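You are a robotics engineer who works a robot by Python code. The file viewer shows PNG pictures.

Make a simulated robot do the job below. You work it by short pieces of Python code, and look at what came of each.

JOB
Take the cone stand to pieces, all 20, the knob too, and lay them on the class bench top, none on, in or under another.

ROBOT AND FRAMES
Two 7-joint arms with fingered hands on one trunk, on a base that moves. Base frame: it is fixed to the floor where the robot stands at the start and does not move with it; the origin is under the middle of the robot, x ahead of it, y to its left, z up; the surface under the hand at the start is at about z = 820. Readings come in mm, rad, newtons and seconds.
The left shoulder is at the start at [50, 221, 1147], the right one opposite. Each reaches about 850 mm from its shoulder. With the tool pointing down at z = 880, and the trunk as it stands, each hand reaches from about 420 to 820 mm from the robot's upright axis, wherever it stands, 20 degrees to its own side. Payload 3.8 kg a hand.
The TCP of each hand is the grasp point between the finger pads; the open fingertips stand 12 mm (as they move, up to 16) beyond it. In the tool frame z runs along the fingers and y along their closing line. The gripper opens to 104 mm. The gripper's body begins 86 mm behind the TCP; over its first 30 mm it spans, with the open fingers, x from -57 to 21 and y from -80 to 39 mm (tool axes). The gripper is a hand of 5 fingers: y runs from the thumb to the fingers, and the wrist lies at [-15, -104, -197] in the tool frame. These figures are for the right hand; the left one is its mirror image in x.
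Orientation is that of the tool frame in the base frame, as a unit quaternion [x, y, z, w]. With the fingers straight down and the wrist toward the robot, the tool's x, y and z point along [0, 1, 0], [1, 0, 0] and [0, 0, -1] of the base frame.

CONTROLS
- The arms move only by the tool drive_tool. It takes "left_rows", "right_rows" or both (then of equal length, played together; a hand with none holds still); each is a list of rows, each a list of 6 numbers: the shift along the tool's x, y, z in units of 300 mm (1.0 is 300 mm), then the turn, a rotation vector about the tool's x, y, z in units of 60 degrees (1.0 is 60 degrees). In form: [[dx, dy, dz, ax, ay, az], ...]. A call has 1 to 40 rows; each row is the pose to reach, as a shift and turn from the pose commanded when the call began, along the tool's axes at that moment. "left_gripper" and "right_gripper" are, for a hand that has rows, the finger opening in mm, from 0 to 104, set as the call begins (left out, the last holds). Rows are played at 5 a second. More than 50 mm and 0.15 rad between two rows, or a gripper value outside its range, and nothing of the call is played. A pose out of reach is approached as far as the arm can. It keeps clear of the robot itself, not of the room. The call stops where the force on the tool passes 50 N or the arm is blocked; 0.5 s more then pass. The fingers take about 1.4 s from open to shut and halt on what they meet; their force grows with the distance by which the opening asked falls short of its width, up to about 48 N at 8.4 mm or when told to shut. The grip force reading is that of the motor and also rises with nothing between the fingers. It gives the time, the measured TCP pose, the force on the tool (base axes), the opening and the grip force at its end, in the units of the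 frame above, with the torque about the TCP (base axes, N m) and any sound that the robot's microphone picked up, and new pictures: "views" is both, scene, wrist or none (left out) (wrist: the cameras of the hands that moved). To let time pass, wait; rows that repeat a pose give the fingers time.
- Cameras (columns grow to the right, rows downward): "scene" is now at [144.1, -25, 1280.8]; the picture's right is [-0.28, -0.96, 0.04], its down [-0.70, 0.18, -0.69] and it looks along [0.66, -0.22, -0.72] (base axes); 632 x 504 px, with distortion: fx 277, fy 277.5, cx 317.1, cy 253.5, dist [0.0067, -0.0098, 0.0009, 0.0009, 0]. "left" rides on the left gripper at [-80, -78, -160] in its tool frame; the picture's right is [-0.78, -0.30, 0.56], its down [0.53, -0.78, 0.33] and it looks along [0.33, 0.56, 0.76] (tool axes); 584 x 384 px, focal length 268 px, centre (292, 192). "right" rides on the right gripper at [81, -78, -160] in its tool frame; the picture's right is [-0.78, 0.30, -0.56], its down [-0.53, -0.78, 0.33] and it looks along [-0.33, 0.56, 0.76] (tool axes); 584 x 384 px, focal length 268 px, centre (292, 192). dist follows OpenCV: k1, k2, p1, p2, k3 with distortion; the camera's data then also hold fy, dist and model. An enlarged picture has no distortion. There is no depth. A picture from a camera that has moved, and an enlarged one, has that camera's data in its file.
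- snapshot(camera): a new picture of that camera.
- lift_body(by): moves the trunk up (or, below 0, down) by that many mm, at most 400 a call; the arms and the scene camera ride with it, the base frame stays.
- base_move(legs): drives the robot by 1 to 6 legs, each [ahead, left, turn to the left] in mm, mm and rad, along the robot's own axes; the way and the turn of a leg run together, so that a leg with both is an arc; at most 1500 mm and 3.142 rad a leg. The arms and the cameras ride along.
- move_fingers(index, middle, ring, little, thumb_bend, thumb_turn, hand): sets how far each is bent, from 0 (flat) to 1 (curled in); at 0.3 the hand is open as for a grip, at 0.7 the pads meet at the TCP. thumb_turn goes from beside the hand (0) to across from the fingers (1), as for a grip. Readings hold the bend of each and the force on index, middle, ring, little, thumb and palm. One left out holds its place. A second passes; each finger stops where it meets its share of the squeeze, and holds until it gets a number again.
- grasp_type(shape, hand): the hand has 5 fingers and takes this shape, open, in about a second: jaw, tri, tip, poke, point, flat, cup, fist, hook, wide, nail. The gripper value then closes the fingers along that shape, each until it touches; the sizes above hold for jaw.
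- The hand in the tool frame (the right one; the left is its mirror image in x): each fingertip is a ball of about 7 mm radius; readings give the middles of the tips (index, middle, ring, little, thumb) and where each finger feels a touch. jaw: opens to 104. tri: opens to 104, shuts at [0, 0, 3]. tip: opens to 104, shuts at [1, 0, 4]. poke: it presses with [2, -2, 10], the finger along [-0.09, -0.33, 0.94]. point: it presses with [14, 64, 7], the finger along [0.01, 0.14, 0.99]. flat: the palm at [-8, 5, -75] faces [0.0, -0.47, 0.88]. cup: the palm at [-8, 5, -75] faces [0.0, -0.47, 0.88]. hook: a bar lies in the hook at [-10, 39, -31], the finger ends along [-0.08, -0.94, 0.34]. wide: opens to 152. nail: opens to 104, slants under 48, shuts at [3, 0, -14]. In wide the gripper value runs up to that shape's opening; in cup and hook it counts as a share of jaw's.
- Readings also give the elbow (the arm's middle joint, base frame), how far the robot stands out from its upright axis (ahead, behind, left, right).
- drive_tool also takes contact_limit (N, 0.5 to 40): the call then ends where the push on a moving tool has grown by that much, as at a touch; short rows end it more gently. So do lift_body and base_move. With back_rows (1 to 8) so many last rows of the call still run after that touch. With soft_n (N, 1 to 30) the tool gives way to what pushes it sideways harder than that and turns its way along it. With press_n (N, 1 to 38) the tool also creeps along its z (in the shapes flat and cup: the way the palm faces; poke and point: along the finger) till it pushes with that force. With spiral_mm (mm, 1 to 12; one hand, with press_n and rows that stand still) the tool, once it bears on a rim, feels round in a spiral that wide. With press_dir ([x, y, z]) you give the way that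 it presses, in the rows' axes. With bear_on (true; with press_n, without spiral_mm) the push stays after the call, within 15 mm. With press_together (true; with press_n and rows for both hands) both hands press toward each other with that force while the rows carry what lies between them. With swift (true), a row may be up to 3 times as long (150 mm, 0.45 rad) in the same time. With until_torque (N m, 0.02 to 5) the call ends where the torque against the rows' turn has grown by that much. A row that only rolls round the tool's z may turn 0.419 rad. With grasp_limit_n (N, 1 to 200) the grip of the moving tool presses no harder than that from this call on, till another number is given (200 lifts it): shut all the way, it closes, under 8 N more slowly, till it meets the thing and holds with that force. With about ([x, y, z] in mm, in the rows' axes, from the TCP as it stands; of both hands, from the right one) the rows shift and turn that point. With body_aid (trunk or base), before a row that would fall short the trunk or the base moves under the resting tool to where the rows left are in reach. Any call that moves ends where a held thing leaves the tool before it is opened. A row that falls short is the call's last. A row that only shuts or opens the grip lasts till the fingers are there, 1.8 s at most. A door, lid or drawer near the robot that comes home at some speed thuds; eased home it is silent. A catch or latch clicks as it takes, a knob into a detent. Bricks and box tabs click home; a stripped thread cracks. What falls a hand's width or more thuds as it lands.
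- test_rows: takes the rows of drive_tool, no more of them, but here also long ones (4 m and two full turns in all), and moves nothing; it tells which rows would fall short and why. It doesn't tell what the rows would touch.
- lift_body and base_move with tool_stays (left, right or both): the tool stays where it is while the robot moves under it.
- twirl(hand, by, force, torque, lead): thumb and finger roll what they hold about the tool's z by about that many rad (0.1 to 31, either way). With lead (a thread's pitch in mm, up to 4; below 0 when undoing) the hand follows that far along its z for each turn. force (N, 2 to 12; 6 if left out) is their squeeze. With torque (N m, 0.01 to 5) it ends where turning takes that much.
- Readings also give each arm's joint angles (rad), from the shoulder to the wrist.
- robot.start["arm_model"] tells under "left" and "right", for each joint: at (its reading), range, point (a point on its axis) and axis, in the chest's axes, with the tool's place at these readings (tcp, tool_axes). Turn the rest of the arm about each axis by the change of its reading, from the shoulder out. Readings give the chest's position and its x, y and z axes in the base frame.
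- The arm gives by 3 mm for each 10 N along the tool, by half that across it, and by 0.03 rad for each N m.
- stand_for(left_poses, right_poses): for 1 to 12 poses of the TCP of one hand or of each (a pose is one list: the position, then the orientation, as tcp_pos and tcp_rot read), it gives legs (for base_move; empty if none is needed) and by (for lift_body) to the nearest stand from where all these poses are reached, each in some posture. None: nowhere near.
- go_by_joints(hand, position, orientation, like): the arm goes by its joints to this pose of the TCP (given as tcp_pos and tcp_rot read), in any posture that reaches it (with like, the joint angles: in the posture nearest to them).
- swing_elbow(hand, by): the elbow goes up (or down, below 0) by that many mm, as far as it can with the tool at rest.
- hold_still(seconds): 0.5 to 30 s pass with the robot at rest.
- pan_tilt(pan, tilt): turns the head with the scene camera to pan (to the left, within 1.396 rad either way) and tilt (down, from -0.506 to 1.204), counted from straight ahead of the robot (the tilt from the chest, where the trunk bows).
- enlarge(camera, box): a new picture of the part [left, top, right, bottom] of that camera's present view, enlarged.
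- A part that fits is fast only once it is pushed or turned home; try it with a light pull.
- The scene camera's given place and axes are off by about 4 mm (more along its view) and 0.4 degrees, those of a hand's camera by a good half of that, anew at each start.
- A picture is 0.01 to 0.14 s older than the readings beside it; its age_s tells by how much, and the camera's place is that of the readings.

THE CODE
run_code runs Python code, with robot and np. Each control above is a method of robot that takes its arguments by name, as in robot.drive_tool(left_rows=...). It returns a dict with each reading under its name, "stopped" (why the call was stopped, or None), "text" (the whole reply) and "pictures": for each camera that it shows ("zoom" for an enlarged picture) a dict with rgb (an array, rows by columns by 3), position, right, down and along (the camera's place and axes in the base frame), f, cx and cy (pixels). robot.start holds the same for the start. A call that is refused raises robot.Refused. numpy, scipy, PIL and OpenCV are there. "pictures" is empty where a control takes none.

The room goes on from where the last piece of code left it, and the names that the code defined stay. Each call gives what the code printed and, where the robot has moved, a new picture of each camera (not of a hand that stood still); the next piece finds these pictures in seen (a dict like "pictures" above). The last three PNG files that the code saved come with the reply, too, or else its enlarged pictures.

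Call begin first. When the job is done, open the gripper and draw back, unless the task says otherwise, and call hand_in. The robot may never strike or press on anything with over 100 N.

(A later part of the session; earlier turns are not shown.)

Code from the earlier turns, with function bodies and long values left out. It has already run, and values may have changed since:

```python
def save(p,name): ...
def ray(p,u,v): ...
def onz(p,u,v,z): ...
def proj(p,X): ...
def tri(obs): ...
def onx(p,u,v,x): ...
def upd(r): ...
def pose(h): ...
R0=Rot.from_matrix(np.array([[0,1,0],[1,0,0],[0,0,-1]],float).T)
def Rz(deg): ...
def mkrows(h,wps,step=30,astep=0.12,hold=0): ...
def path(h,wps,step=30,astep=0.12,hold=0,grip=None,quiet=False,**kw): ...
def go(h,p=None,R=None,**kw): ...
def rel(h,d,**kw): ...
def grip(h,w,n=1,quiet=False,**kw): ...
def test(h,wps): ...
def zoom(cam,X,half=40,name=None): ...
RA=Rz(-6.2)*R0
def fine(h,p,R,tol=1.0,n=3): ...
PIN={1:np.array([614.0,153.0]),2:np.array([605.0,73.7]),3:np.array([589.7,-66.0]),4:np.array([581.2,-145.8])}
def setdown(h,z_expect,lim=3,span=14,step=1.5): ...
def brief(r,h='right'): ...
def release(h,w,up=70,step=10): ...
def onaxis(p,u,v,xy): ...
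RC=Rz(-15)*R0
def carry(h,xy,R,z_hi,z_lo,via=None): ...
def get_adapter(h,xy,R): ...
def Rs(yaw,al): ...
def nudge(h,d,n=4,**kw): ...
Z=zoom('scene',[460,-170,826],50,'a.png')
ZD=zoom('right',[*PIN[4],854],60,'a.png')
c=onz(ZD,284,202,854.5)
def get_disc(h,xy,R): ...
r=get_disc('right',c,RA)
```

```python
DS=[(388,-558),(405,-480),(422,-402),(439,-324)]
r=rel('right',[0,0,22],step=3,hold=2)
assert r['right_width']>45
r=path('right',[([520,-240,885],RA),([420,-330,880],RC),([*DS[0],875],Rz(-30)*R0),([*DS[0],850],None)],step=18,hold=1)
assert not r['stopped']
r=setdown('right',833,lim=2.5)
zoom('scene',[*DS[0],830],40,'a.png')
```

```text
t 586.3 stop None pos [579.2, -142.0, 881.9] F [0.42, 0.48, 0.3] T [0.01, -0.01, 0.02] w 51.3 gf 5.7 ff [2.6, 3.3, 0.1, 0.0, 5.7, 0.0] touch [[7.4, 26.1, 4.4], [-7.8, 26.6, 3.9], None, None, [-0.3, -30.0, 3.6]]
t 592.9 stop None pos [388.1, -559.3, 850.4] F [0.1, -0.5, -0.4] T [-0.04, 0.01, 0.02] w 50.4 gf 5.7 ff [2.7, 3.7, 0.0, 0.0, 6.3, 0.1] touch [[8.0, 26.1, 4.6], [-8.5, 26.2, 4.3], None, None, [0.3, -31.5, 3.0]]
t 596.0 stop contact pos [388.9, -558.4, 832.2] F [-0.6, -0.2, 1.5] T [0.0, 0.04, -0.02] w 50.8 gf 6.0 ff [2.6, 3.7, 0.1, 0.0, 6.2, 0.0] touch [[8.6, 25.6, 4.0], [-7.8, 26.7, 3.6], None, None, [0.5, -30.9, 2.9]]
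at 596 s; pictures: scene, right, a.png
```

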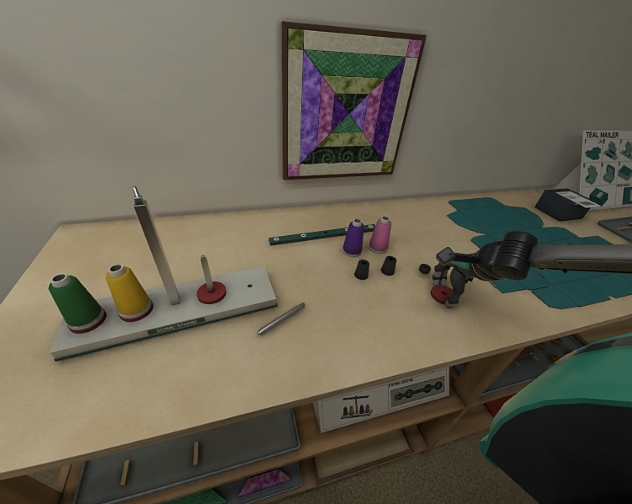

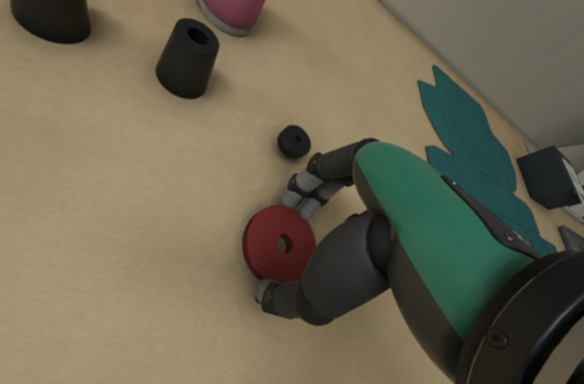

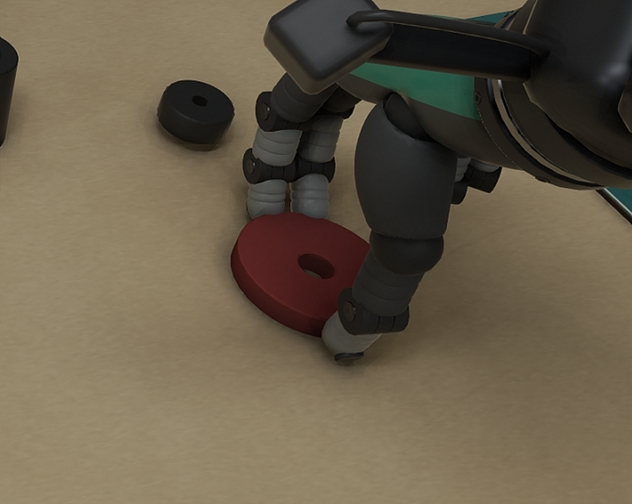

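```python
r=nudge('right',[0,0,0.7],n=1)
release('right',74,up=80)
RS=Rs(65,10)
def pinG(xy,R,z=905,depth=-2.5,yoff=-2.5): return np.array([*xy,z])-R.apply([0,yoff,depth])
G=pinG(PIN[3],RS)
r=path('right',[([470,-330,1000],Rs(70,80)),([540,-170,1000],RS)],step=22,astep=0.1,hold=1,grip=44); print(r['right_elbow'],r['right_joint angles'])
r=path('right',[(G-RS.apply([0,0,50]),RS)],step=12,hold=1,contact_limit=5); print(r['right_elbow'],r['right_joint angles'])
fine('right',G-RS.apply([0,0,50]),RS,tol=1.5)
Z=zoom('right',[*PIN[3],908],80,'a.png'); print(proj(Z,[*PIN[3],950.5]),proj(Z,[*PIN[3],856]))
```

```text
t 596.5 stop None pos [389.1, -558.3, 832.7] F [-0.5, -0.1, 0.3] T [0.02, 0.02, 0.0] w 50.8 gf 5.9 ff [2.7, 3.5, 0.0, 0.0, 6.2, 0.0] touch [[8.6, 26.8, 3.2], [-8.4, 26.3, 3.4], None, None, [0.5, -30.7, 3.3]]
t 605.8 stop None pos [538.0, -169.3, 1003.2] F [0.1, -0.4, 1.4] T [0.02, 0.02, -0.06] w 44.1 gf 0.0 ff [0.1, 0.1, 0.0, 0.0, 0.1, 0.0] touch None
[86.5, -485.2, 1030.7] [0.216, 1.173, -0.337, 2.149, -2.88, 0.229, -0.82]
t 610.8 stop None pos [571.9, -109.5, 914.3] F [-0.3, 0.0, -0.6] T [-0.02, 0.0, -0.02] w 44.1 gf 0.0 ff [0.0, 0.0, 0.1, 0.0, 0.0, 0.0] touch None
[107.2, -400.1, 923.6] [0.272, 0.714, -0.456, 1.901, -2.786, 0.236, -1.328]
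fine [ 571.9 -109.5  914.3] 0.005
[194.8 130.3] [392.9 257.6]
at 611 s; pictures: scene, right, a.png
```

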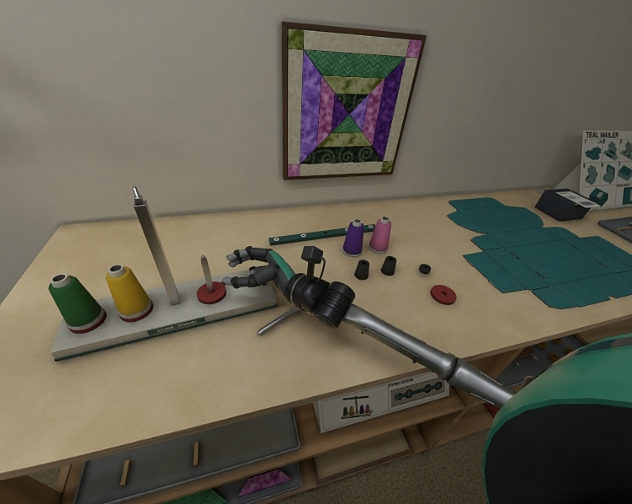

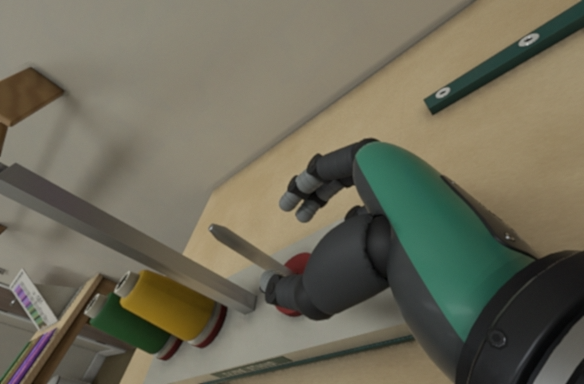

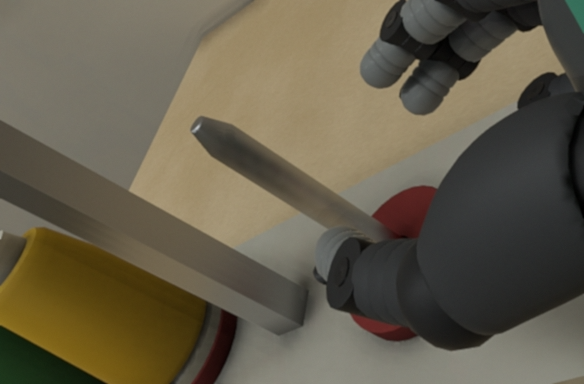

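```python
r=go('right',G,RS,step=6,hold=1,contact_limit=4)
fine('right',G,RS,tol=1.2)
zoom('scene',[*PIN[3],900],35,'a.png')
r=grip('right',0,n=4,grasp_limit_n=11); print(r['right_fingertips'])
zoom('scene',[*PIN[3],900],35,'b.png'); Z=zoom('right',[*PIN[3],908],60,'c.png')
```

```text
t 613.3 stop None pos [591.9, -64.2, 904.3] F [0.3, 0.0, -0.7] T [0.01, 0.01, -0.02] w 44.1 gf 0.1 ff [0.1, 0.1, 0.1, 0.0, 0.1, 0.0] touch None
fine [591.9 -64.2 904.3] 0.003
t 616.0 stop None pos [591.6, -62.2, 903.6] F [0.33, 0.89, -0.12] T [0.0, -0.02, -0.01] w 2.0 gf 10.7 ff [3.4, 4.5, 0.0, 0.0, 7.8, 0.0] touch [[8.5, 3.6, -6.3], [-10.1, 0.6, -1.4], None, None, [-0.4, -6.5, -6.2]]
[[8.8, 4.4, 3.3], [-8.9, 4.6, 4.1], [-25.2, -7.5, -62.0], [-36.8, -6.1, -67.3], [-0.1, -8.8, 2.1]]
at 616 s; pictures: scene, right, a.png, b.png, c.png
```

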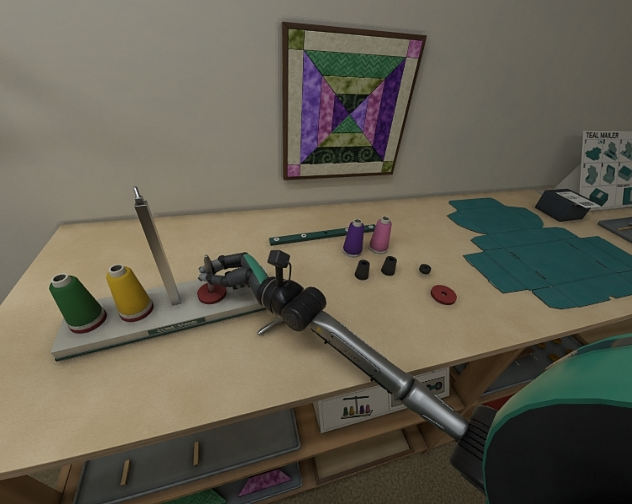

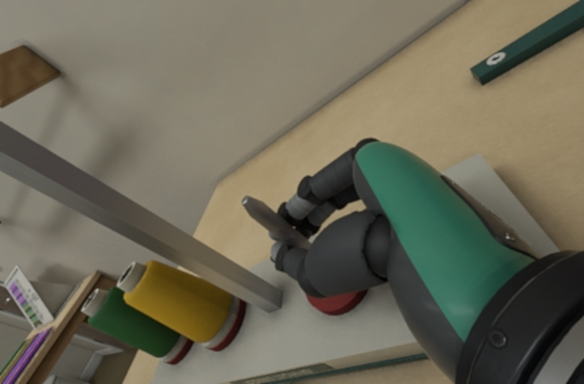

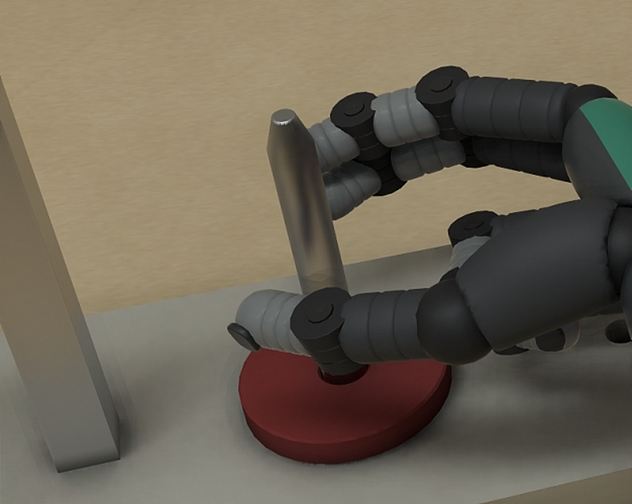

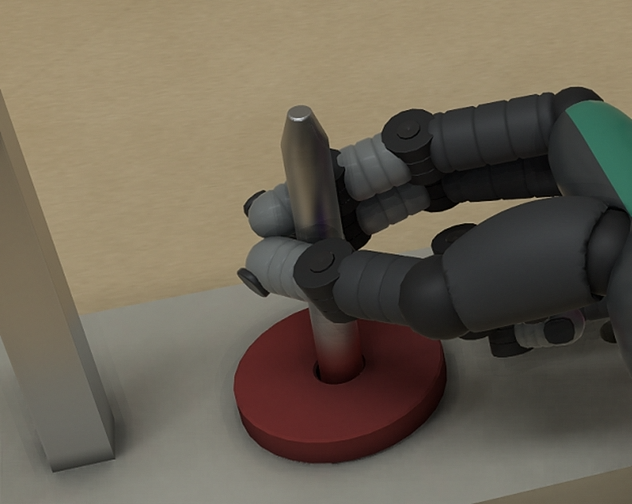

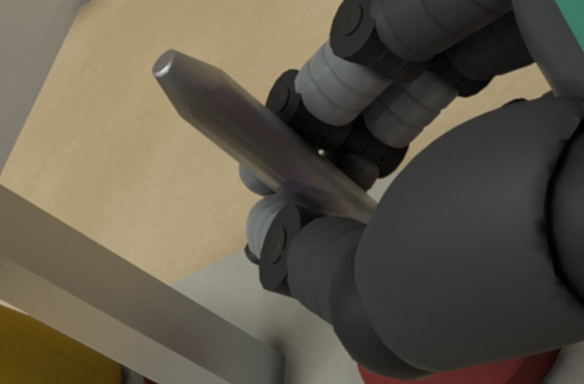

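```python
r=grip('right',30,n=2,quiet=True)
r=nudge('right',RS.apply([0,0,-4.5]),n=3)
r=grip('right',0,n=4,grasp_limit_n=11); print(r['right_fingertips'])
zoom('scene',[*PIN[3],900],35,'b.png'); Z=zoom('right',[*PIN[3],908],60,'c.png')
```

```text
t 618.8 stop None pos [589.8, -68.8, 904.6] F [-0.3, 0.26, -0.32] T [-0.02, 0.0, -0.01] w 30.3 gf 0.1 ff [0.0, 0.0, 0.0, 0.0, 0.0, 0.0] touch None
t 620.9 stop None pos [590.1, -68.4, 904.6] F [0.12, 0.31, -0.08] T [-0.05, -0.04, 0.04] w 5.0 gf 10.3 ff [4.3, 6.2, 0.0, 0.0, 9.9, 0.0] touch [[8.1, 1.3, 0.2], [-7.4, 3.1, 2.8], None, None, [-0.4, -8.2, 0.6]]
[[8.0, 6.6, 3.3], [-7.8, 7.1, 3.6], [-24.8, -6.8, -62.2], [-35.9, -7.1, -67.3], [-0.3, -13.6, 3.2]]
at 621 s; pictures: scene, right, b.png, c.png
```

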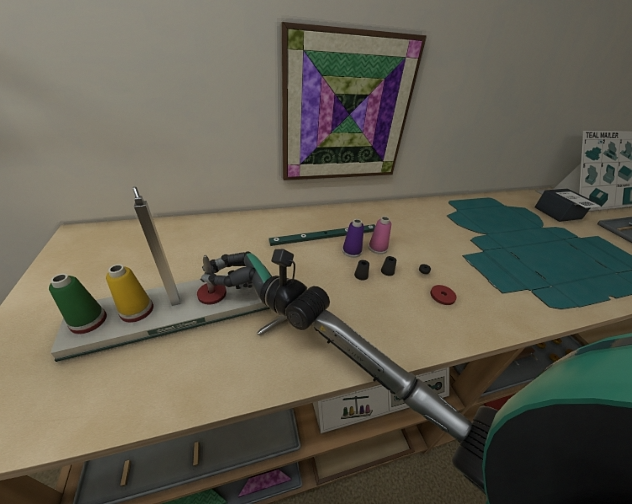

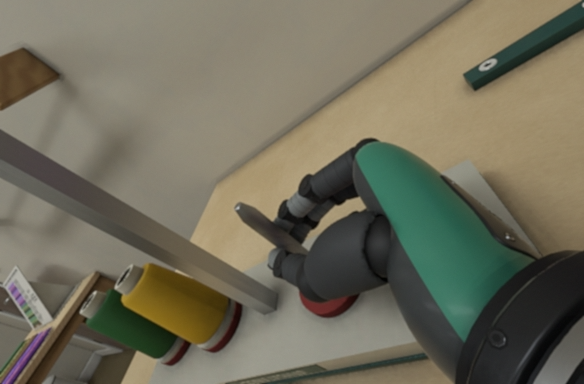

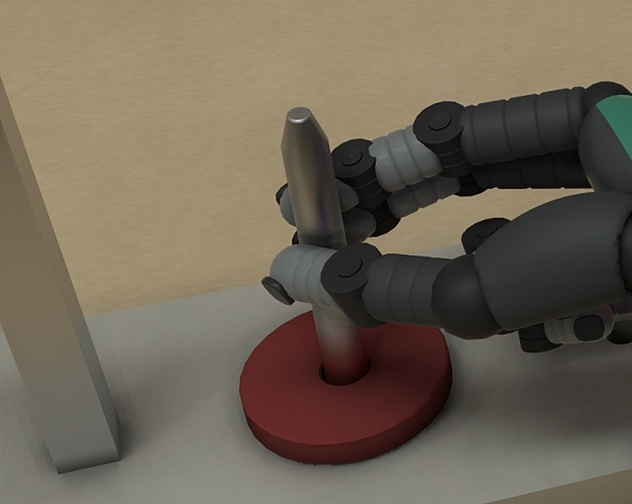

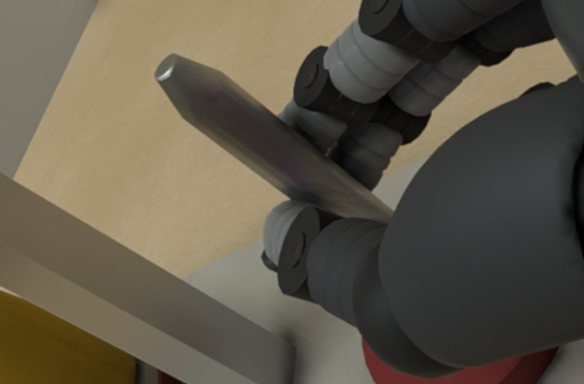

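```python
def pull(h,n=9,d=2.5,fmax=14):
    popped=False
    for i in range(n):
        r=nudge(h,[0,0,d])
        if 'pop' in r['text']: popped=True; break
        if r[h+'_mean force'][2]<-fmax: break
    return popped
ok=pull('right')
print(ok)
ZP=zoom('scene',[*PIN[3],900],35,'b.png')
```

```text
t 621.8 stop None pos [590.4, -69.2, 906.1] F [0.05, 0.98, -3.1] T [-0.02, -0.02, 0.02] w 4.9 gf 11.2 ff [3.9, 6.3, 0.1, 0.1, 10.1, 0.0] touch [[7.5, 2.0, 0.3], [-9.4, 2.6, 3.6], None, None, [-0.8, -8.0, 0.8]]
t 622.8 stop None pos [590.5, -68.9, 907.6] F [0.53, 1.99, -5.99] T [-0.01, 0.0, 0.01] w 4.9 gf 11.2 ff [3.7, 6.1, 0.1, 0.0, 9.6, 0.1] touch [[7.5, 1.6, 0.2], [-10.5, 2.8, 2.4], None, None, [-2.0, -7.5, 1.4]]
t 623.7 stop None pos [591.4, -66.7, 910.9] F [1.12, 3.95, -5.7] T [0.0, -0.05, 0.0] w 4.9 gf 10.7 ff [2.7, 5.0, 0.0, 0.1, 8.4, 0.1] touch [[7.3, 2.1, -3.9], [-9.9, 0.7, 0.4], None, None, [-1.0, -8.7, -1.8]]
t 624.6 stop None pos [590.9, -64.3, 913.8] F [1.49, 5.52, -5.85] T [0.05, -0.03, 0.01] w 3.6 gf 10.8 ff [1.9, 5.6, 0.0, 0.0, 7.7, 0.0] touch [[7.3, 2.5, -5.2], [-8.9, 0.6, -0.2], None, None, [-0.7, -7.9, -4.1]]
t 625.5 stop None pos [591.9, -64.1, 916.7] F [1.96, 7.04, -6.29] T [0.01, -0.05, -0.04] w 3.0 gf 10.9 ff [1.9, 6.2, 0.0, 0.0, 8.0, 0.0] touch [[7.9, 2.8, -6.1], [-8.7, 0.8, 0.4], None, None, [-0.7, -8.4, -5.0]]
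t 626.4 stop None pos [592.7, -64.5, 919.2] F [1.81, 8.44, -6.73] T [0.04, -0.07, -0.05] w 2.4 gf 11.1 ff [1.9, 6.3, 0.0, 0.1, 8.2, 0.0] touch [[8.5, 3.0, -7.3], [-9.1, -0.8, -1.2], None, None, [-1.0, -8.8, -4.6]]
t 627.4 stop None pos [592.4, -63.3, 919.7] F [1.72, 8.42, -6.81] T [0.07, -0.06, -0.03] w 2.4 gf 11.3 ff [1.8, 6.0, 0.1, 0.0, 8.0, 0.0] touch [[7.3, 2.5, -7.1], [-8.3, -0.5, -1.1], None, None, [-0.8, -8.5, -6.2]]
t 628.6 stop None pos [591.9, -64.8, 924.1] F [2.01, 9.07, -5.85] T [0.04, -0.07, -0.09] w 2.4 gf 10.7 ff [1.4, 6.2, 0.0, 0.1, 7.9, 0.0] touch [[7.9, 2.4, -9.1], [-12.1, -0.1, -1.7], None, None, [-1.7, -8.2, -5.3]]
t 629.5 stop None pos [591.4, -64.5, 925.2] F [2.04, 8.69, -6.34] T [0.03, -0.05, -0.08] w 2.1 gf 11.1 ff [1.6, 5.4, 0.1, 0.0, 8.0, 0.0] touch [[7.8, 2.7, -8.0], [-10.6, 0.6, -0.5], None, None, [-1.1, -6.9, -6.7]]
False
at 630 s; pictures: scene, right, b.png
```

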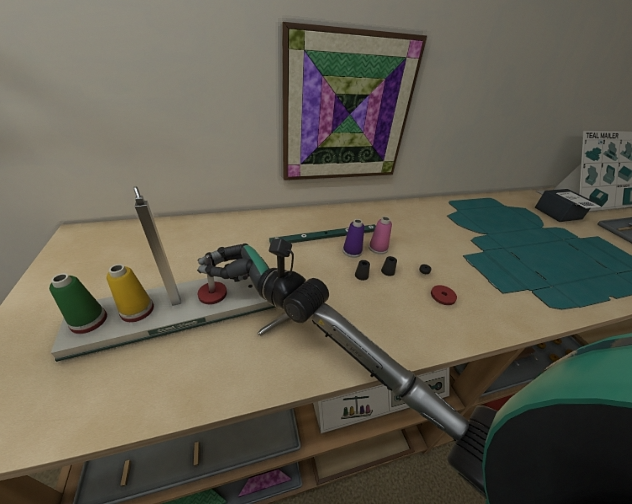

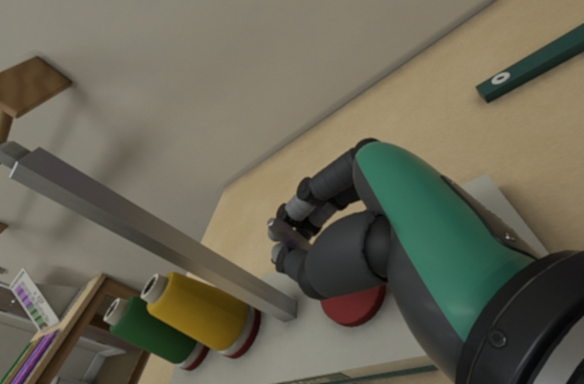

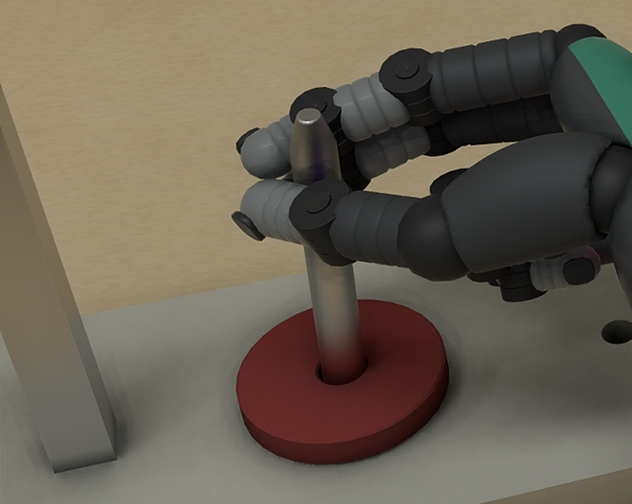

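```python
r=grip('right',32,n=2)
G=np.array([590.0,-68.8,903.])
r=go('right',G,RS,step=5,hold=2,quiet=True); fine('right',G,RS,tol=1.0)
r=grip('right',0,n=5,grasp_limit_n=22); print(r['right_fingertips'])
zoom('scene',[*PIN[3],900],35,'a.png')
def pull(h,n=9,d=2.5,fmax=16,lat=4):
    for i in range(n):
        r=nudge(h,[0,0,d])
        if 'pop' in r['text']: return True
        F=r[h+'_mean force']
        if F[2]<-fmax or np.hypot(F[0],F[1])>lat: return False
    return False
ok=pull('right'); print(ok)
ZP=zoom('scene',[*PIN[3],900],35,'b.png')
```

```text
t 632.8 stop None pos [592.5, -62.0, 929.0] F [-0.13, 0.85, -0.45] T [0.02, 0.0, 0.02] w 32.0 gf 0.0 ff [0.1, 0.0, 0.1, 0.0, 0.0, 0.0] touch None
fine [590.8 -68.7 903.2] 0.011
t 639.3 stop None pos [589.7, -69.0, 904.2] F [0.24, 0.22, 0.35] T [-0.05, -0.09, 0.04] w 4.4 gf 21.8 ff [8.9, 11.8, 0.1, 0.0, 18.7, 0.1] touch [[7.7, 2.0, 0.0], [-13.3, 1.8, 3.3], None, None, [-0.9, -9.5, 1.5]]
[[7.8, 3.6, 4.0], [-13.8, 5.7, 2.6], [-24.7, -6.9, -61.9], [-35.6, -8.5, -68.4], [-0.2, -13.7, 2.9]]
t 640.3 stop None pos [591.0, -68.9, 905.4] F [0.01, 1.72, -3.37] T [0.02, -0.01, 0.05] w 3.3 gf 21.7 ff [9.6, 9.4, 0.0, 0.1, 18.7, 0.0] touch [[5.4, 2.0, -0.3], [-10.0, 1.9, 2.4], None, None, [-2.0, -9.4, 1.0]]
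t 641.6 stop None pos [590.2, -67.3, 906.8] F [0.43, 3.08, -5.01] T [0.01, -0.04, -0.04] w 4.0 gf 22.3 ff [9.6, 10.3, 0.1, 0.1, 18.7, 0.0] touch [[5.4, 2.3, -1.0], [-13.0, 2.7, 1.6], None, None, [-2.6, -7.9, 0.6]]
t 642.5 stop None pos [590.7, -65.7, 907.1] F [1.37, 5.87, -6.78] T [0.02, -0.06, -0.01] w 2.2 gf 21.8 ff [8.7, 7.9, 0.1, 0.0, 17.4, 0.0] touch [[5.8, 1.9, -4.6], [-8.9, 1.7, -0.1], None, None, [-0.9, -8.5, -2.9]]
False
at 643 s; pictures: scene, right, a.png, b.png
```

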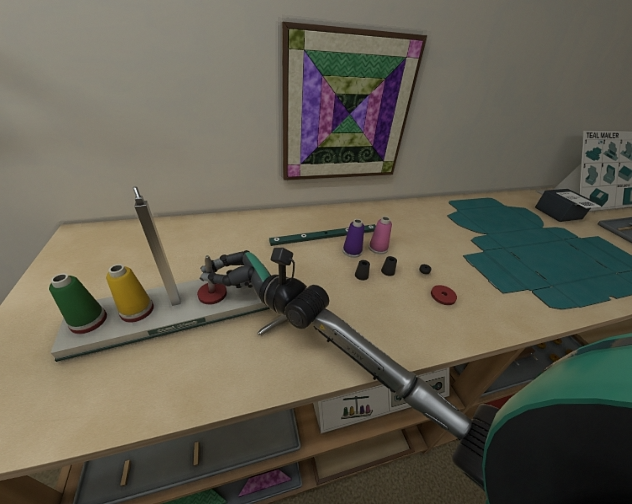

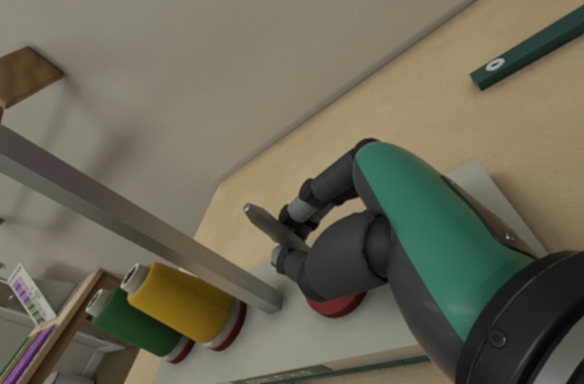

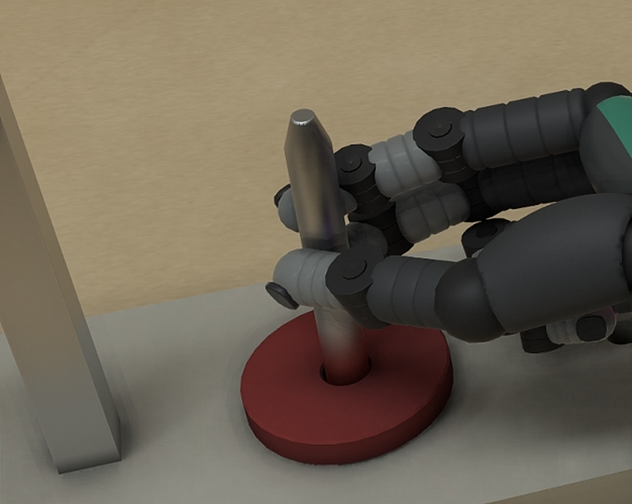

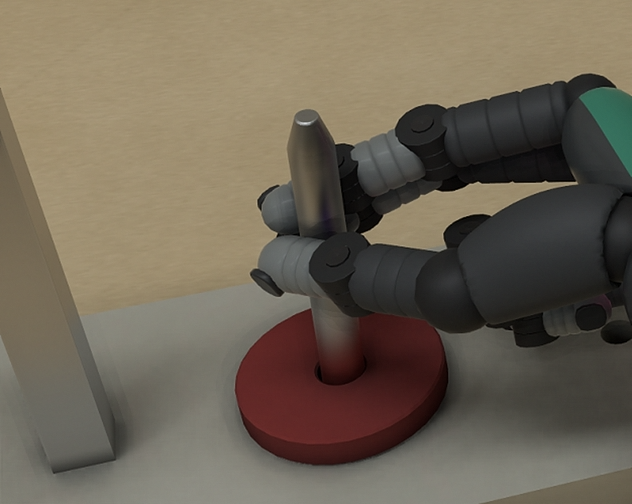

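```python
r=grip('right',32,n=2,quiet=True)
RS=Rs(65,2)
G=np.array([589.2,-71.0,913.])
r=go('right',G,RS,step=5,astep=0.04,hold=2,quiet=True,contact_limit=5); fine('right',G,RS,tol=1.0)
print(r['right_elbow'])
def touches(h,n=4):
    T=[];F=[];W=[]
    for i in range(n):
        r=upd(robot.hold_still(seconds=0.5)); t=r.get(h+'_touch')
        if t is None: print('no touch'); return None
        T.append([[np.nan]*3 if t[k] is None else t[k] for k in (0,1,4)]); F.append([r[h+'_fingertips'][k] for k in (0,1,4)]); W.append(r[h+'_mean force'])
    T=np.nanmean(T,0);F=np.mean(F,0)
    print('touch',T.tolist() and np.round(T,1).tolist(),'dz',np.round(T[:,2]-F[:,2],1),'F',np.round(np.mean(W,0),2).tolist(),'w',r[h+'_width'],'gf',r[h+'_grasp_force'])
    return T,F
r=grip('right',0,n=5,grasp_limit_n=13)
touches('right',3)
zoom('scene',[*PIN[3],900],35,'a.png')
```

```text
fine [589.9 -71.2 913.1] 0.008
[110.1, -344.9, 893.2]
t 649.2 stop None pos [590.2, -71.3, 912.9] F [0.13, -0.12, 0.16] T [-0.01, 0.0, 0.01] w 5.5 gf 12.8 ff [6.1, 7.6, 0.1, 0.0, 13.1, 0.0] touch [[8.2, 2.8, 3.6], [-9.2, 2.7, 4.4], None, None, [-0.7, -8.9, 2.9]]
touch [[8.2, 1.9, 4.2], [-9.2, 2.7, 3.6], [-0.1, -8.6, 2.7]] dz [ 0.5 -0.6 -0.3] F [0.4, -0.47, 0.55] w 5.0 gf 13.3
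at 651 s; pictures: scene, right, a.png
```

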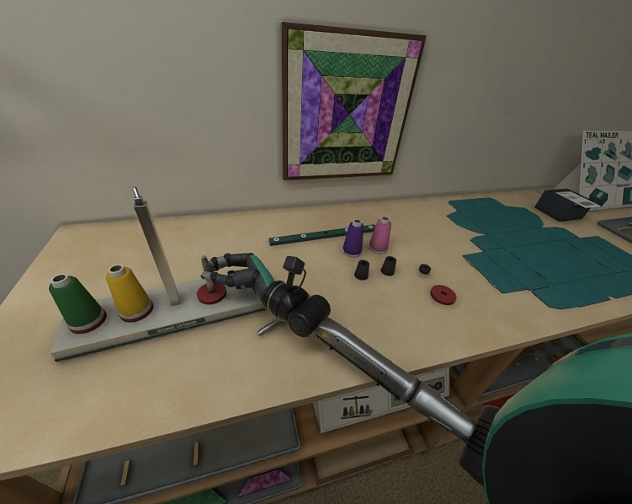

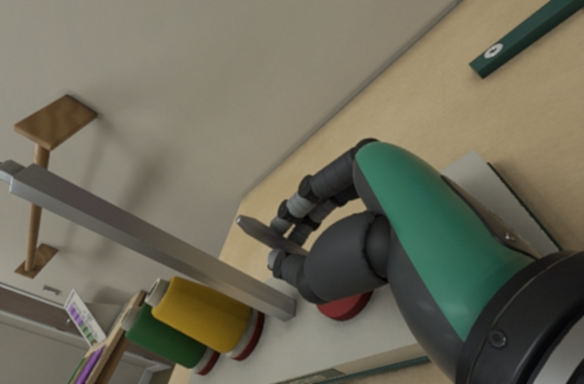

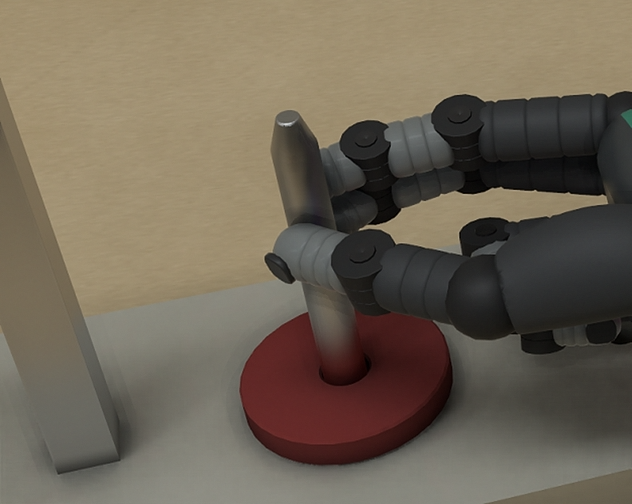

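```python
ok=pull('right',n=4); print(ok)
touches('right',2)
ZP=zoom('scene',[*PIN[3],900],35,'b.png')
```

```text
t 651.7 stop None pos [589.4, -70.5, 914.9] F [0.23, -0.24, -2.41] T [0.0, 0.01, 0.01] w 3.9 gf 13.1 ff [5.7, 7.1, 0.0, 0.1, 13.0, 0.1] touch [[7.7, 2.3, 3.4], [-9.0, 2.6, 4.2], None, None, [-0.7, -9.8, 3.9]]
t 652.6 stop None pos [587.7, -70.7, 916.4] F [-0.1, 0.14, -7.5] T [-0.04, 0.01, -0.03] w 3.9 gf 13.2 ff [5.8, 7.0, 0.0, 0.1, 12.8, 0.0] touch [[8.0, 2.6, 3.8], [-9.8, 2.5, 3.5], None, None, [-1.6, -10.7, 2.9]]
t 653.5 stop None pos [589.8, -72.2, 919.2] F [0.17, 0.33, -8.37] T [-0.02, -0.02, 0.03] w 3.7 gf 12.6 ff [6.1, 6.8, 0.0, 0.0, 12.9, 0.1] touch [[8.8, 1.6, 4.9], [-11.1, 1.9, 4.0], None, None, [-1.6, -10.3, 3.8]]
t 654.4 stop None pos [589.5, -72.4, 924.4] F [0.43, 0.02, -2.06] T [-0.01, -0.03, -0.02] w 3.3 gf 12.6 ff [5.8, 7.7, 0.0, 0.1, 12.6, 0.0] touch [[9.4, 2.3, 3.7], [-9.8, 2.2, 4.1], None, None, [-1.0, -10.0, 4.3]]
False
touch [[9.0, 1.8, 4.2], [-10.2, 1.8, 4.4], [-0.4, -10.3, 4.0]] dz [ 0.2 -0.2  1. ] F [0.87, -0.4, 1.08] w 3.6 gf 12.7
at 655 s; pictures: scene, right, b.png
```

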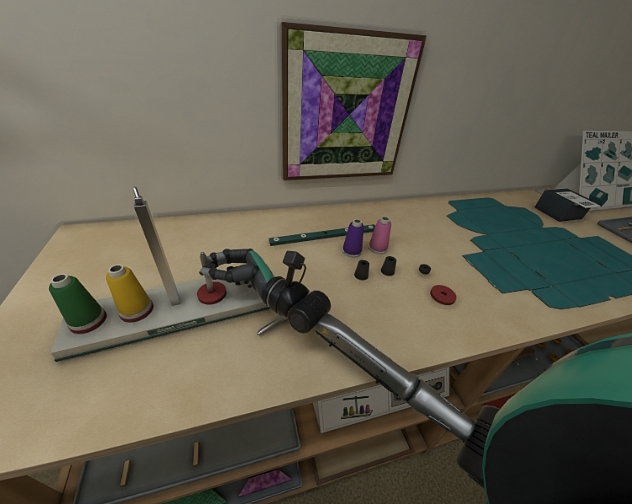

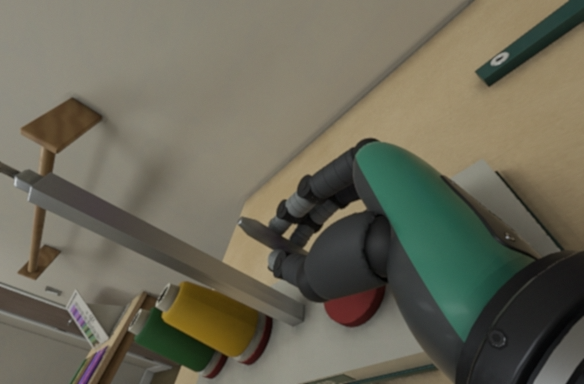

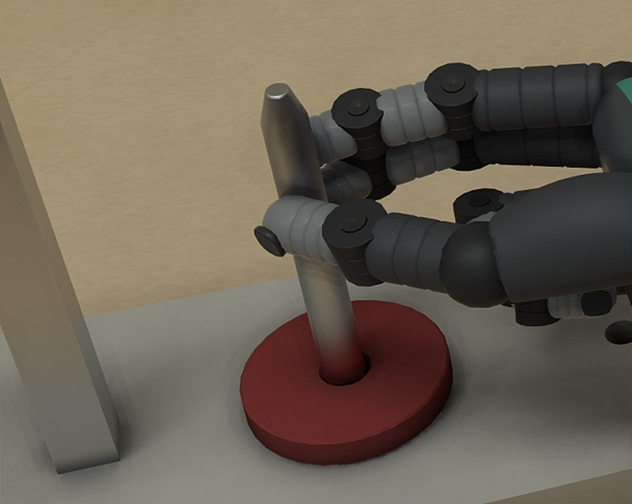

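```python
r=grip('right',22,n=2)
zoom('scene',[*PIN[3],900],35,'a.png')
G2=np.array([589.5,-72.4,909.])+RS.apply([0,0,2.0])
r=go('right',G2,RS,step=4,hold=2,contact_limit=4); fine('right',G2,RS,tol=1.0)
r=grip('right',0,n=5,grasp_limit_n=10)
touches('right',3)
zoom('scene',[*PIN[3],900],35,'b.png')
```

```text
t 657.1 stop None pos [588.9, -70.6, 924.4] F [0.15, -0.08, 0.13] T [-0.01, 0.0, 0.03] w 20.2 gf 0.0 ff [0.1, 0.0, 0.0, 0.0, 0.1, 0.1] touch None
t 658.5 stop None pos [590.4, -70.6, 907.7] F [-0.37, 0.14, -0.13] T [0.01, 0.01, 0.01] w 20.2 gf 0.0 ff [0.0, 0.0, 0.0, 0.1, 0.0, 0.0] touch None
fine [589.3 -70.5 909.8] 0.008
t 662.6 stop None pos [589.3, -70.5, 909.7] F [-0.15, -0.06, 0.11] T [-0.02, 0.04, -0.03] w 5.0 gf 9.8 ff [5.6, 5.0, 0.1, 0.0, 10.8, 0.0] touch [[10.1, 5.4, 3.3], [-8.0, 4.8, 3.9], None, None, [0.1, -5.8, 4.1]]
touch [[9.9, 5.6, 4.5], [-8.2, 5.0, 4.4], [-0.2, -5.8, 4.2]] dz [0.8 0.7 0.5] F [-0.36, -0.1, -0.05] w 5.0 gf 10.1
at 664 s; pictures: scene, right, a.png, b.png
```

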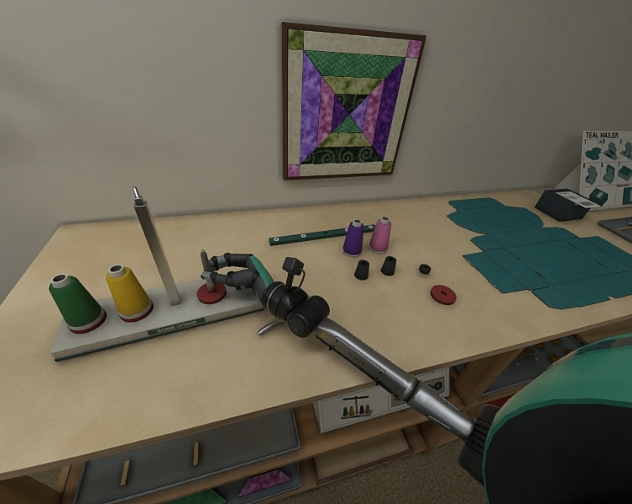

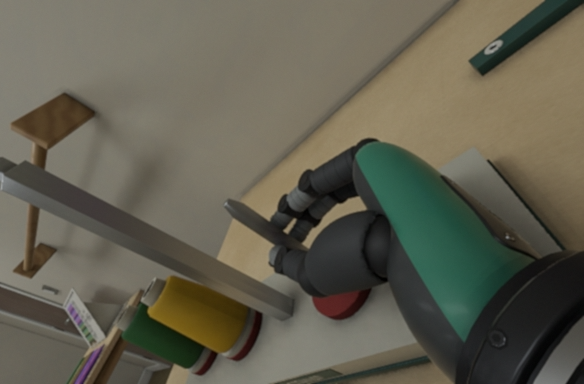

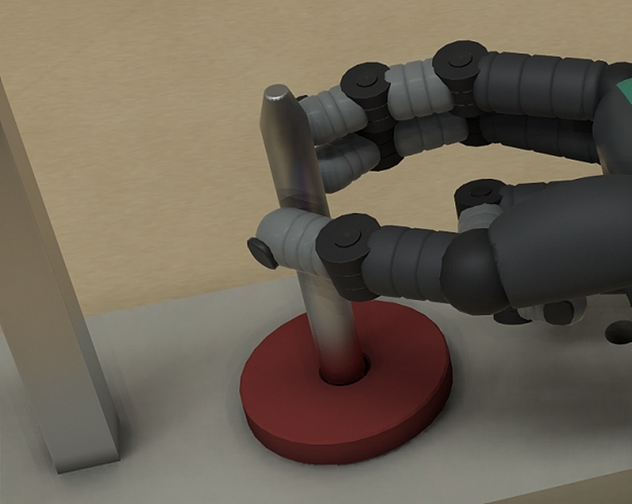

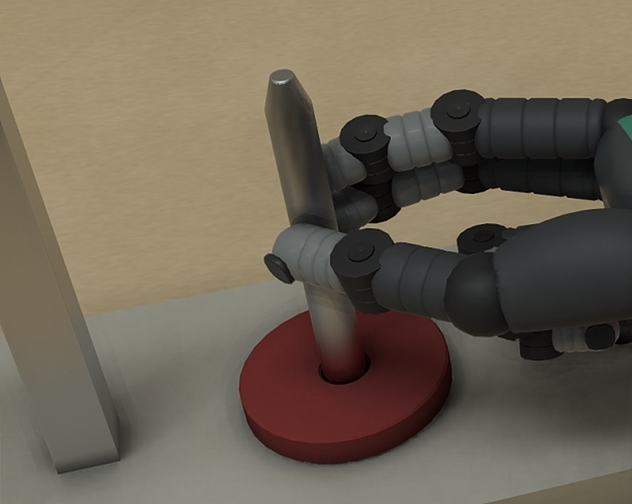

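```python
r=grip('right',22,n=2,quiet=True)
r=nudge('right',RS.apply([0,0,2.7]),n=4)
r=grip('right',0,n=5,grasp_limit_n=10)
touches('right',4)
zoom('scene',[*PIN[3],900],35,'b.png')
```

```text
t 666.7 stop None pos [591.2, -68.2, 909.3] F [-0.12, -0.3, 0.04] T [-0.03, 0.01, 0.0] w 23.5 gf 0.1 ff [0.1, 0.0, 0.0, 0.0, 0.0, 0.1] touch None
t 668.7 stop None pos [591.1, -68.2, 909.2] F [0.1, -0.07, -0.02] T [0.0, 0.02, 0.01] w 7.0 gf 9.8 ff [4.6, 3.6, 0.0, 0.1, 8.0, 0.0] touch [[8.5, 3.3, 2.5], [-8.3, 3.8, 0.9], None, None, [0.4, -6.6, 0.9]]
touch [[8.9, 4.3, 2.2], [-8.1, 4.0, 1.3], [-0.2, -7.2, 0.8]] dz [-2.  -1.6 -1.8] F [-0.0, 0.06, -0.06] w 7.0 gf 9.8
at 671 s; pictures: scene, b.png
```

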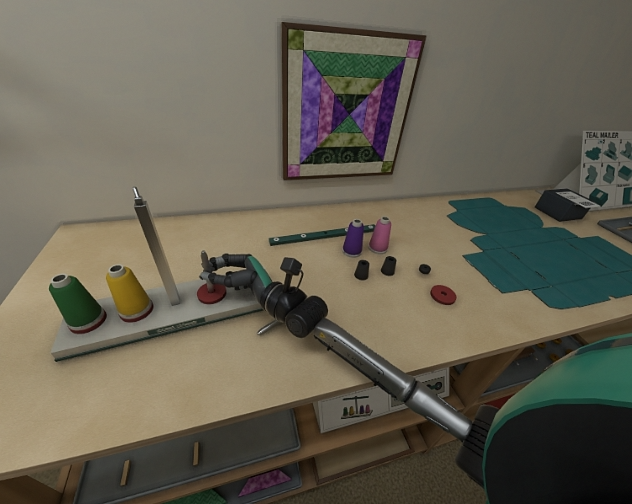

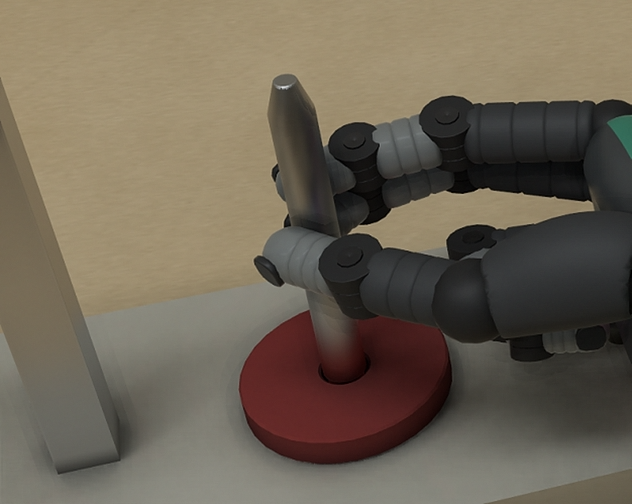

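```python
ok=pull('right',n=3); print(ok)
p,R=pose('right')
r=go('right',[p[0],p[1],938],None,step=3,hold=2,contact_limit=5)
touches('right',2)
W=[([540,-75,930],Rs(68,25)),([480,-90,895],Rs(73,50)),([440,-120,862],Rs(78,78)),([425,-140,846],Rs(80,92))]
test('right',W)
zoom('scene',[*PIN[3],910],45,'b.png')
```

```text
t 671.6 stop None pos [592.1, -69.4, 911.4] F [-0.51, -0.03, -2.85] T [-0.01, 0.02, 0.0] w 6.9 gf 10.4 ff [4.1, 3.2, 0.0, 0.0, 7.6, 0.0] touch [[8.4, 4.0, 1.3], [-7.8, 3.4, 0.7], None, None, [-0.8, -7.9, 1.0]]
t 672.9 stop None pos [591.0, -67.1, 914.6] F [-0.06, 1.4, -1.09] T [0.01, 0.03, -0.01] w 2.1 gf 7.7 ff [2.7, 0.6, 0.0, 0.0, 3.3, 0.0] touch [[6.8, 3.4, -5.1], [-7.0, 0.8, -1.9], None, None, [0.0, -4.1, -5.4]]
t 674.1 stop None pos [591.7, -67.1, 917.8] F [-0.15, 1.74, -1.98] T [0.04, 0.01, 0.01] w 0.2 gf 10.2 ff [3.8, 0.0, 0.0, 0.0, 7.1, 0.0] touch [[9.6, 6.3, -12.9], None, None, None, [-1.1, -3.9, -5.5]]
    ['heard: pop']
True
t 676.4 stop None pos [590.3, -69.0, 936.6] F [0.12, 0.58, -0.25] T [0.0, 0.01, -0.04] w 0.3 gf 8.3 ff [1.3, 0.0, 0.1, 0.0, 1.0, 0.0] touch [[8.7, 5.2, -18.1], None, None, None, [0.2, -5.9, -16.9]]
code53:12: RuntimeWarning: Mean of empty slice
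  T=np.nanmean(T,0);F=np.mean(F,0)
touch [[9.8, 5.4, -17.7], [nan, nan, nan], [0.0, -6.0, -16.9]] dz [-21.3   nan -19. ] F [-0.05, 0.6, -0.14] w 0.3 gf 9.1
every row is in reach
right fingertips at the last pose, as now bent (base frame): [[429.0, -130.0, 843.0], [426.0, -148.0, 845.0], [418.0, -160.0, 913.0], [415.0, -172.0, 920.0], [421.0, -138.0, 845.0]]
at 677 s; pictures: scene, right, b.png
```

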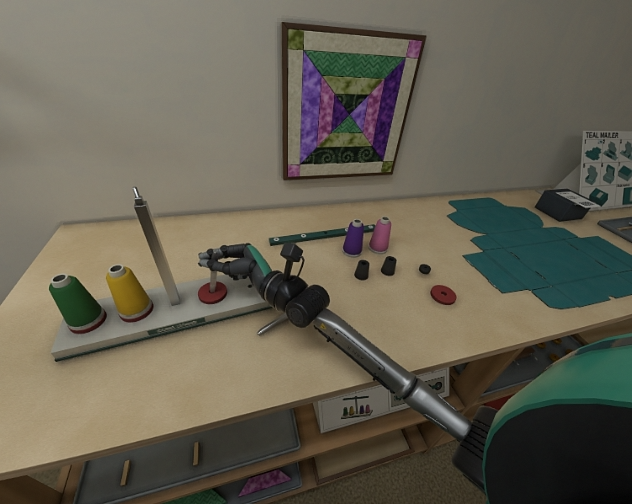

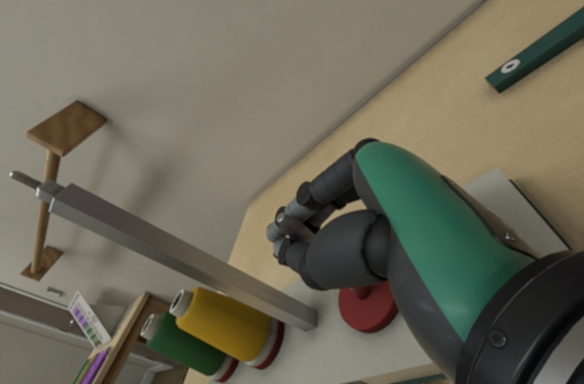

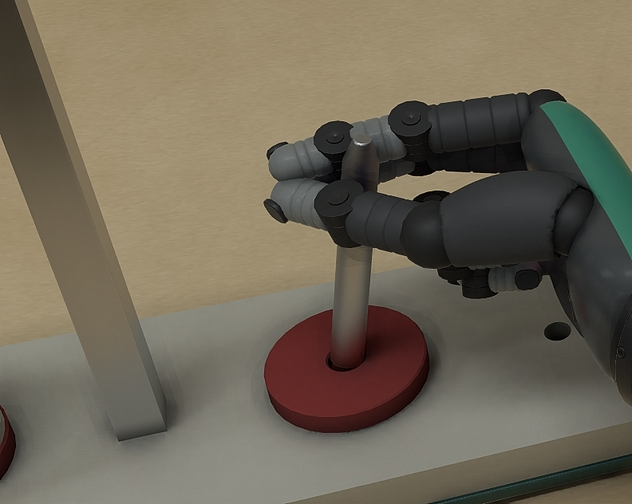

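```python
Z0=zoom('scene',[*PIN[3],900],35,'a.png')
r=grip('right',14,n=4)
Z1=zoom('scene',[*PIN[3],900],35,'b.png'); p,R=pose('right'); Z2=zoom('right',p+[0,0,-20],80,'c.png')
```

```text
t 679.1 stop None pos [590.2, -69.4, 936.5] F [-0.16, 0.27, 0.05] T [0.01, 0.02, 0.01] w 13.2 gf 0.0 ff [0.0, 0.0, 0.0, 0.0, 0.0, 0.0] touch None
at 679 s; pictures: scene, right, a.png, b.png, c.png
```

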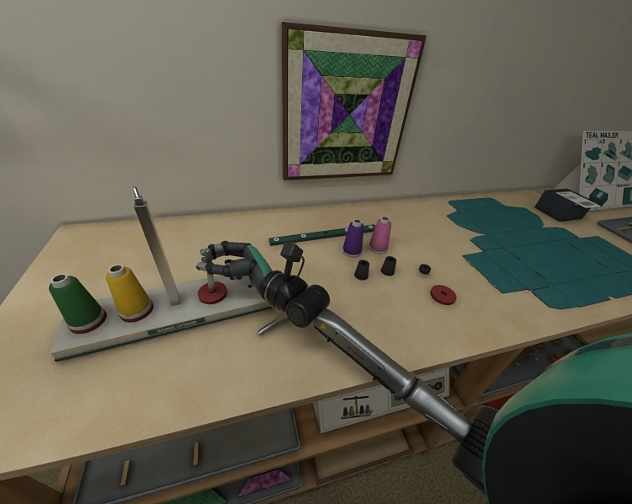

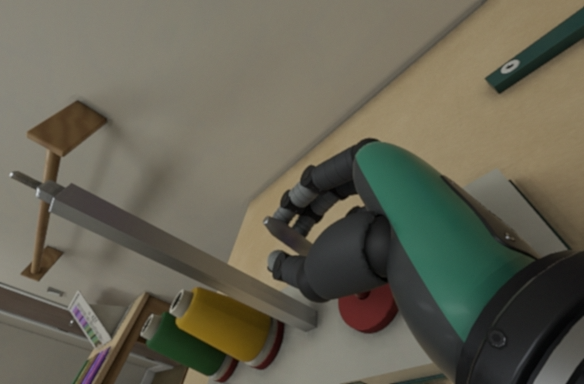

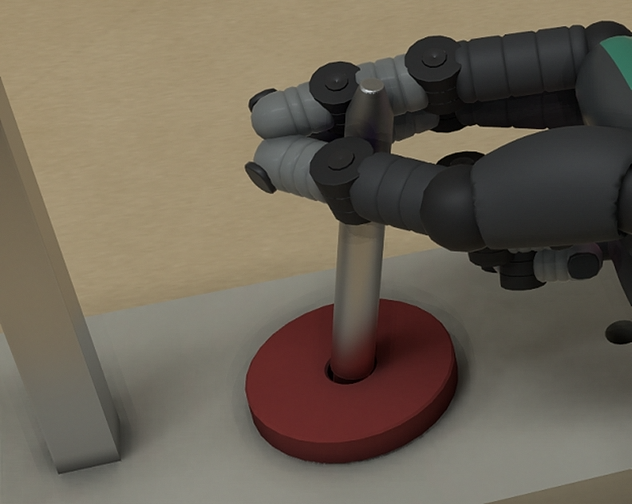

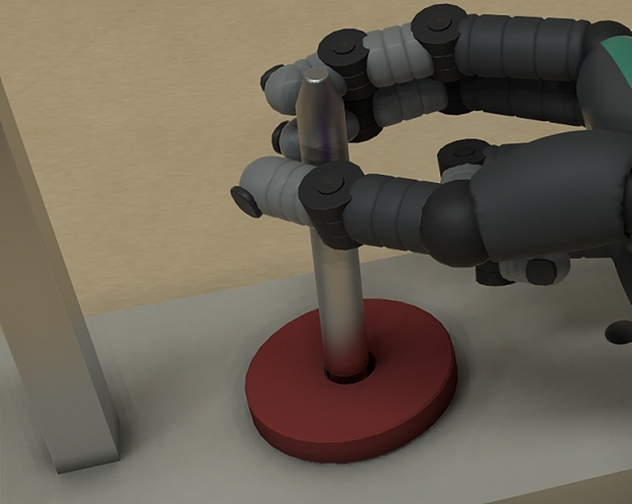

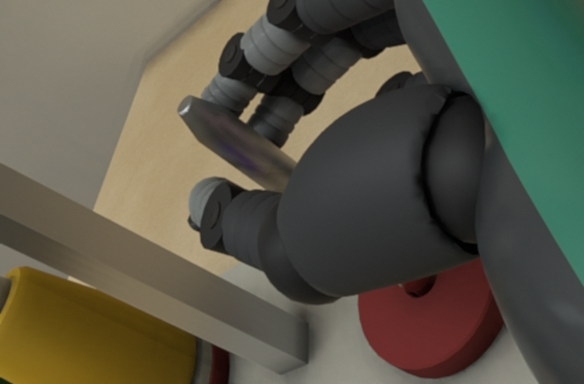

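```python
T3,e=tri([(Z1,316,74),(Z2,185,106)]); print(T3,e)
r=grip('right',44,n=2,quiet=True)
p,R=pose('right')
r=go('right',p-R.apply([0,0,55]),None,step=8,contact_limit=4,quiet=True)
r=path('right',[([555,-150,1010],Rs(70,30)),([575,-110,1020],RA),([T3[0],T3[1],1000],RA)],step=20,astep=0.1,hold=1); print(r['right_joint angles'])
fine('right',[T3[0],T3[1],1000],RA,tol=1.5)
Z3=zoom('right',T3,50,'a.png'); print(proj(Z3,T3))
Z4=zoom('scene',T3-[0,0,30],45,'b.png'); print(proj(Z4,T3))
```

```text
[590.9 -74.4 961.9] [0.6, 0.6]
t 687.5 stop None pos [591.3, -75.4, 1000.8] F [0.4, -0.5, -0.2] T [-0.02, 0.0, 0.02] w 43.4 gf 0.0 ff [0.0, 0.0, 0.0, 0.0, 0.1, 0.0] touch None
[1.346, 0.452, -0.977, 1.658, -2.471, 1.682, -2.152]
fine [ 590.6  -73.4 1000.1] 0.009
[293.8 192.9]
[307.3 188.2]
at 690 s; pictures: scene, right, a.png, b.png
```

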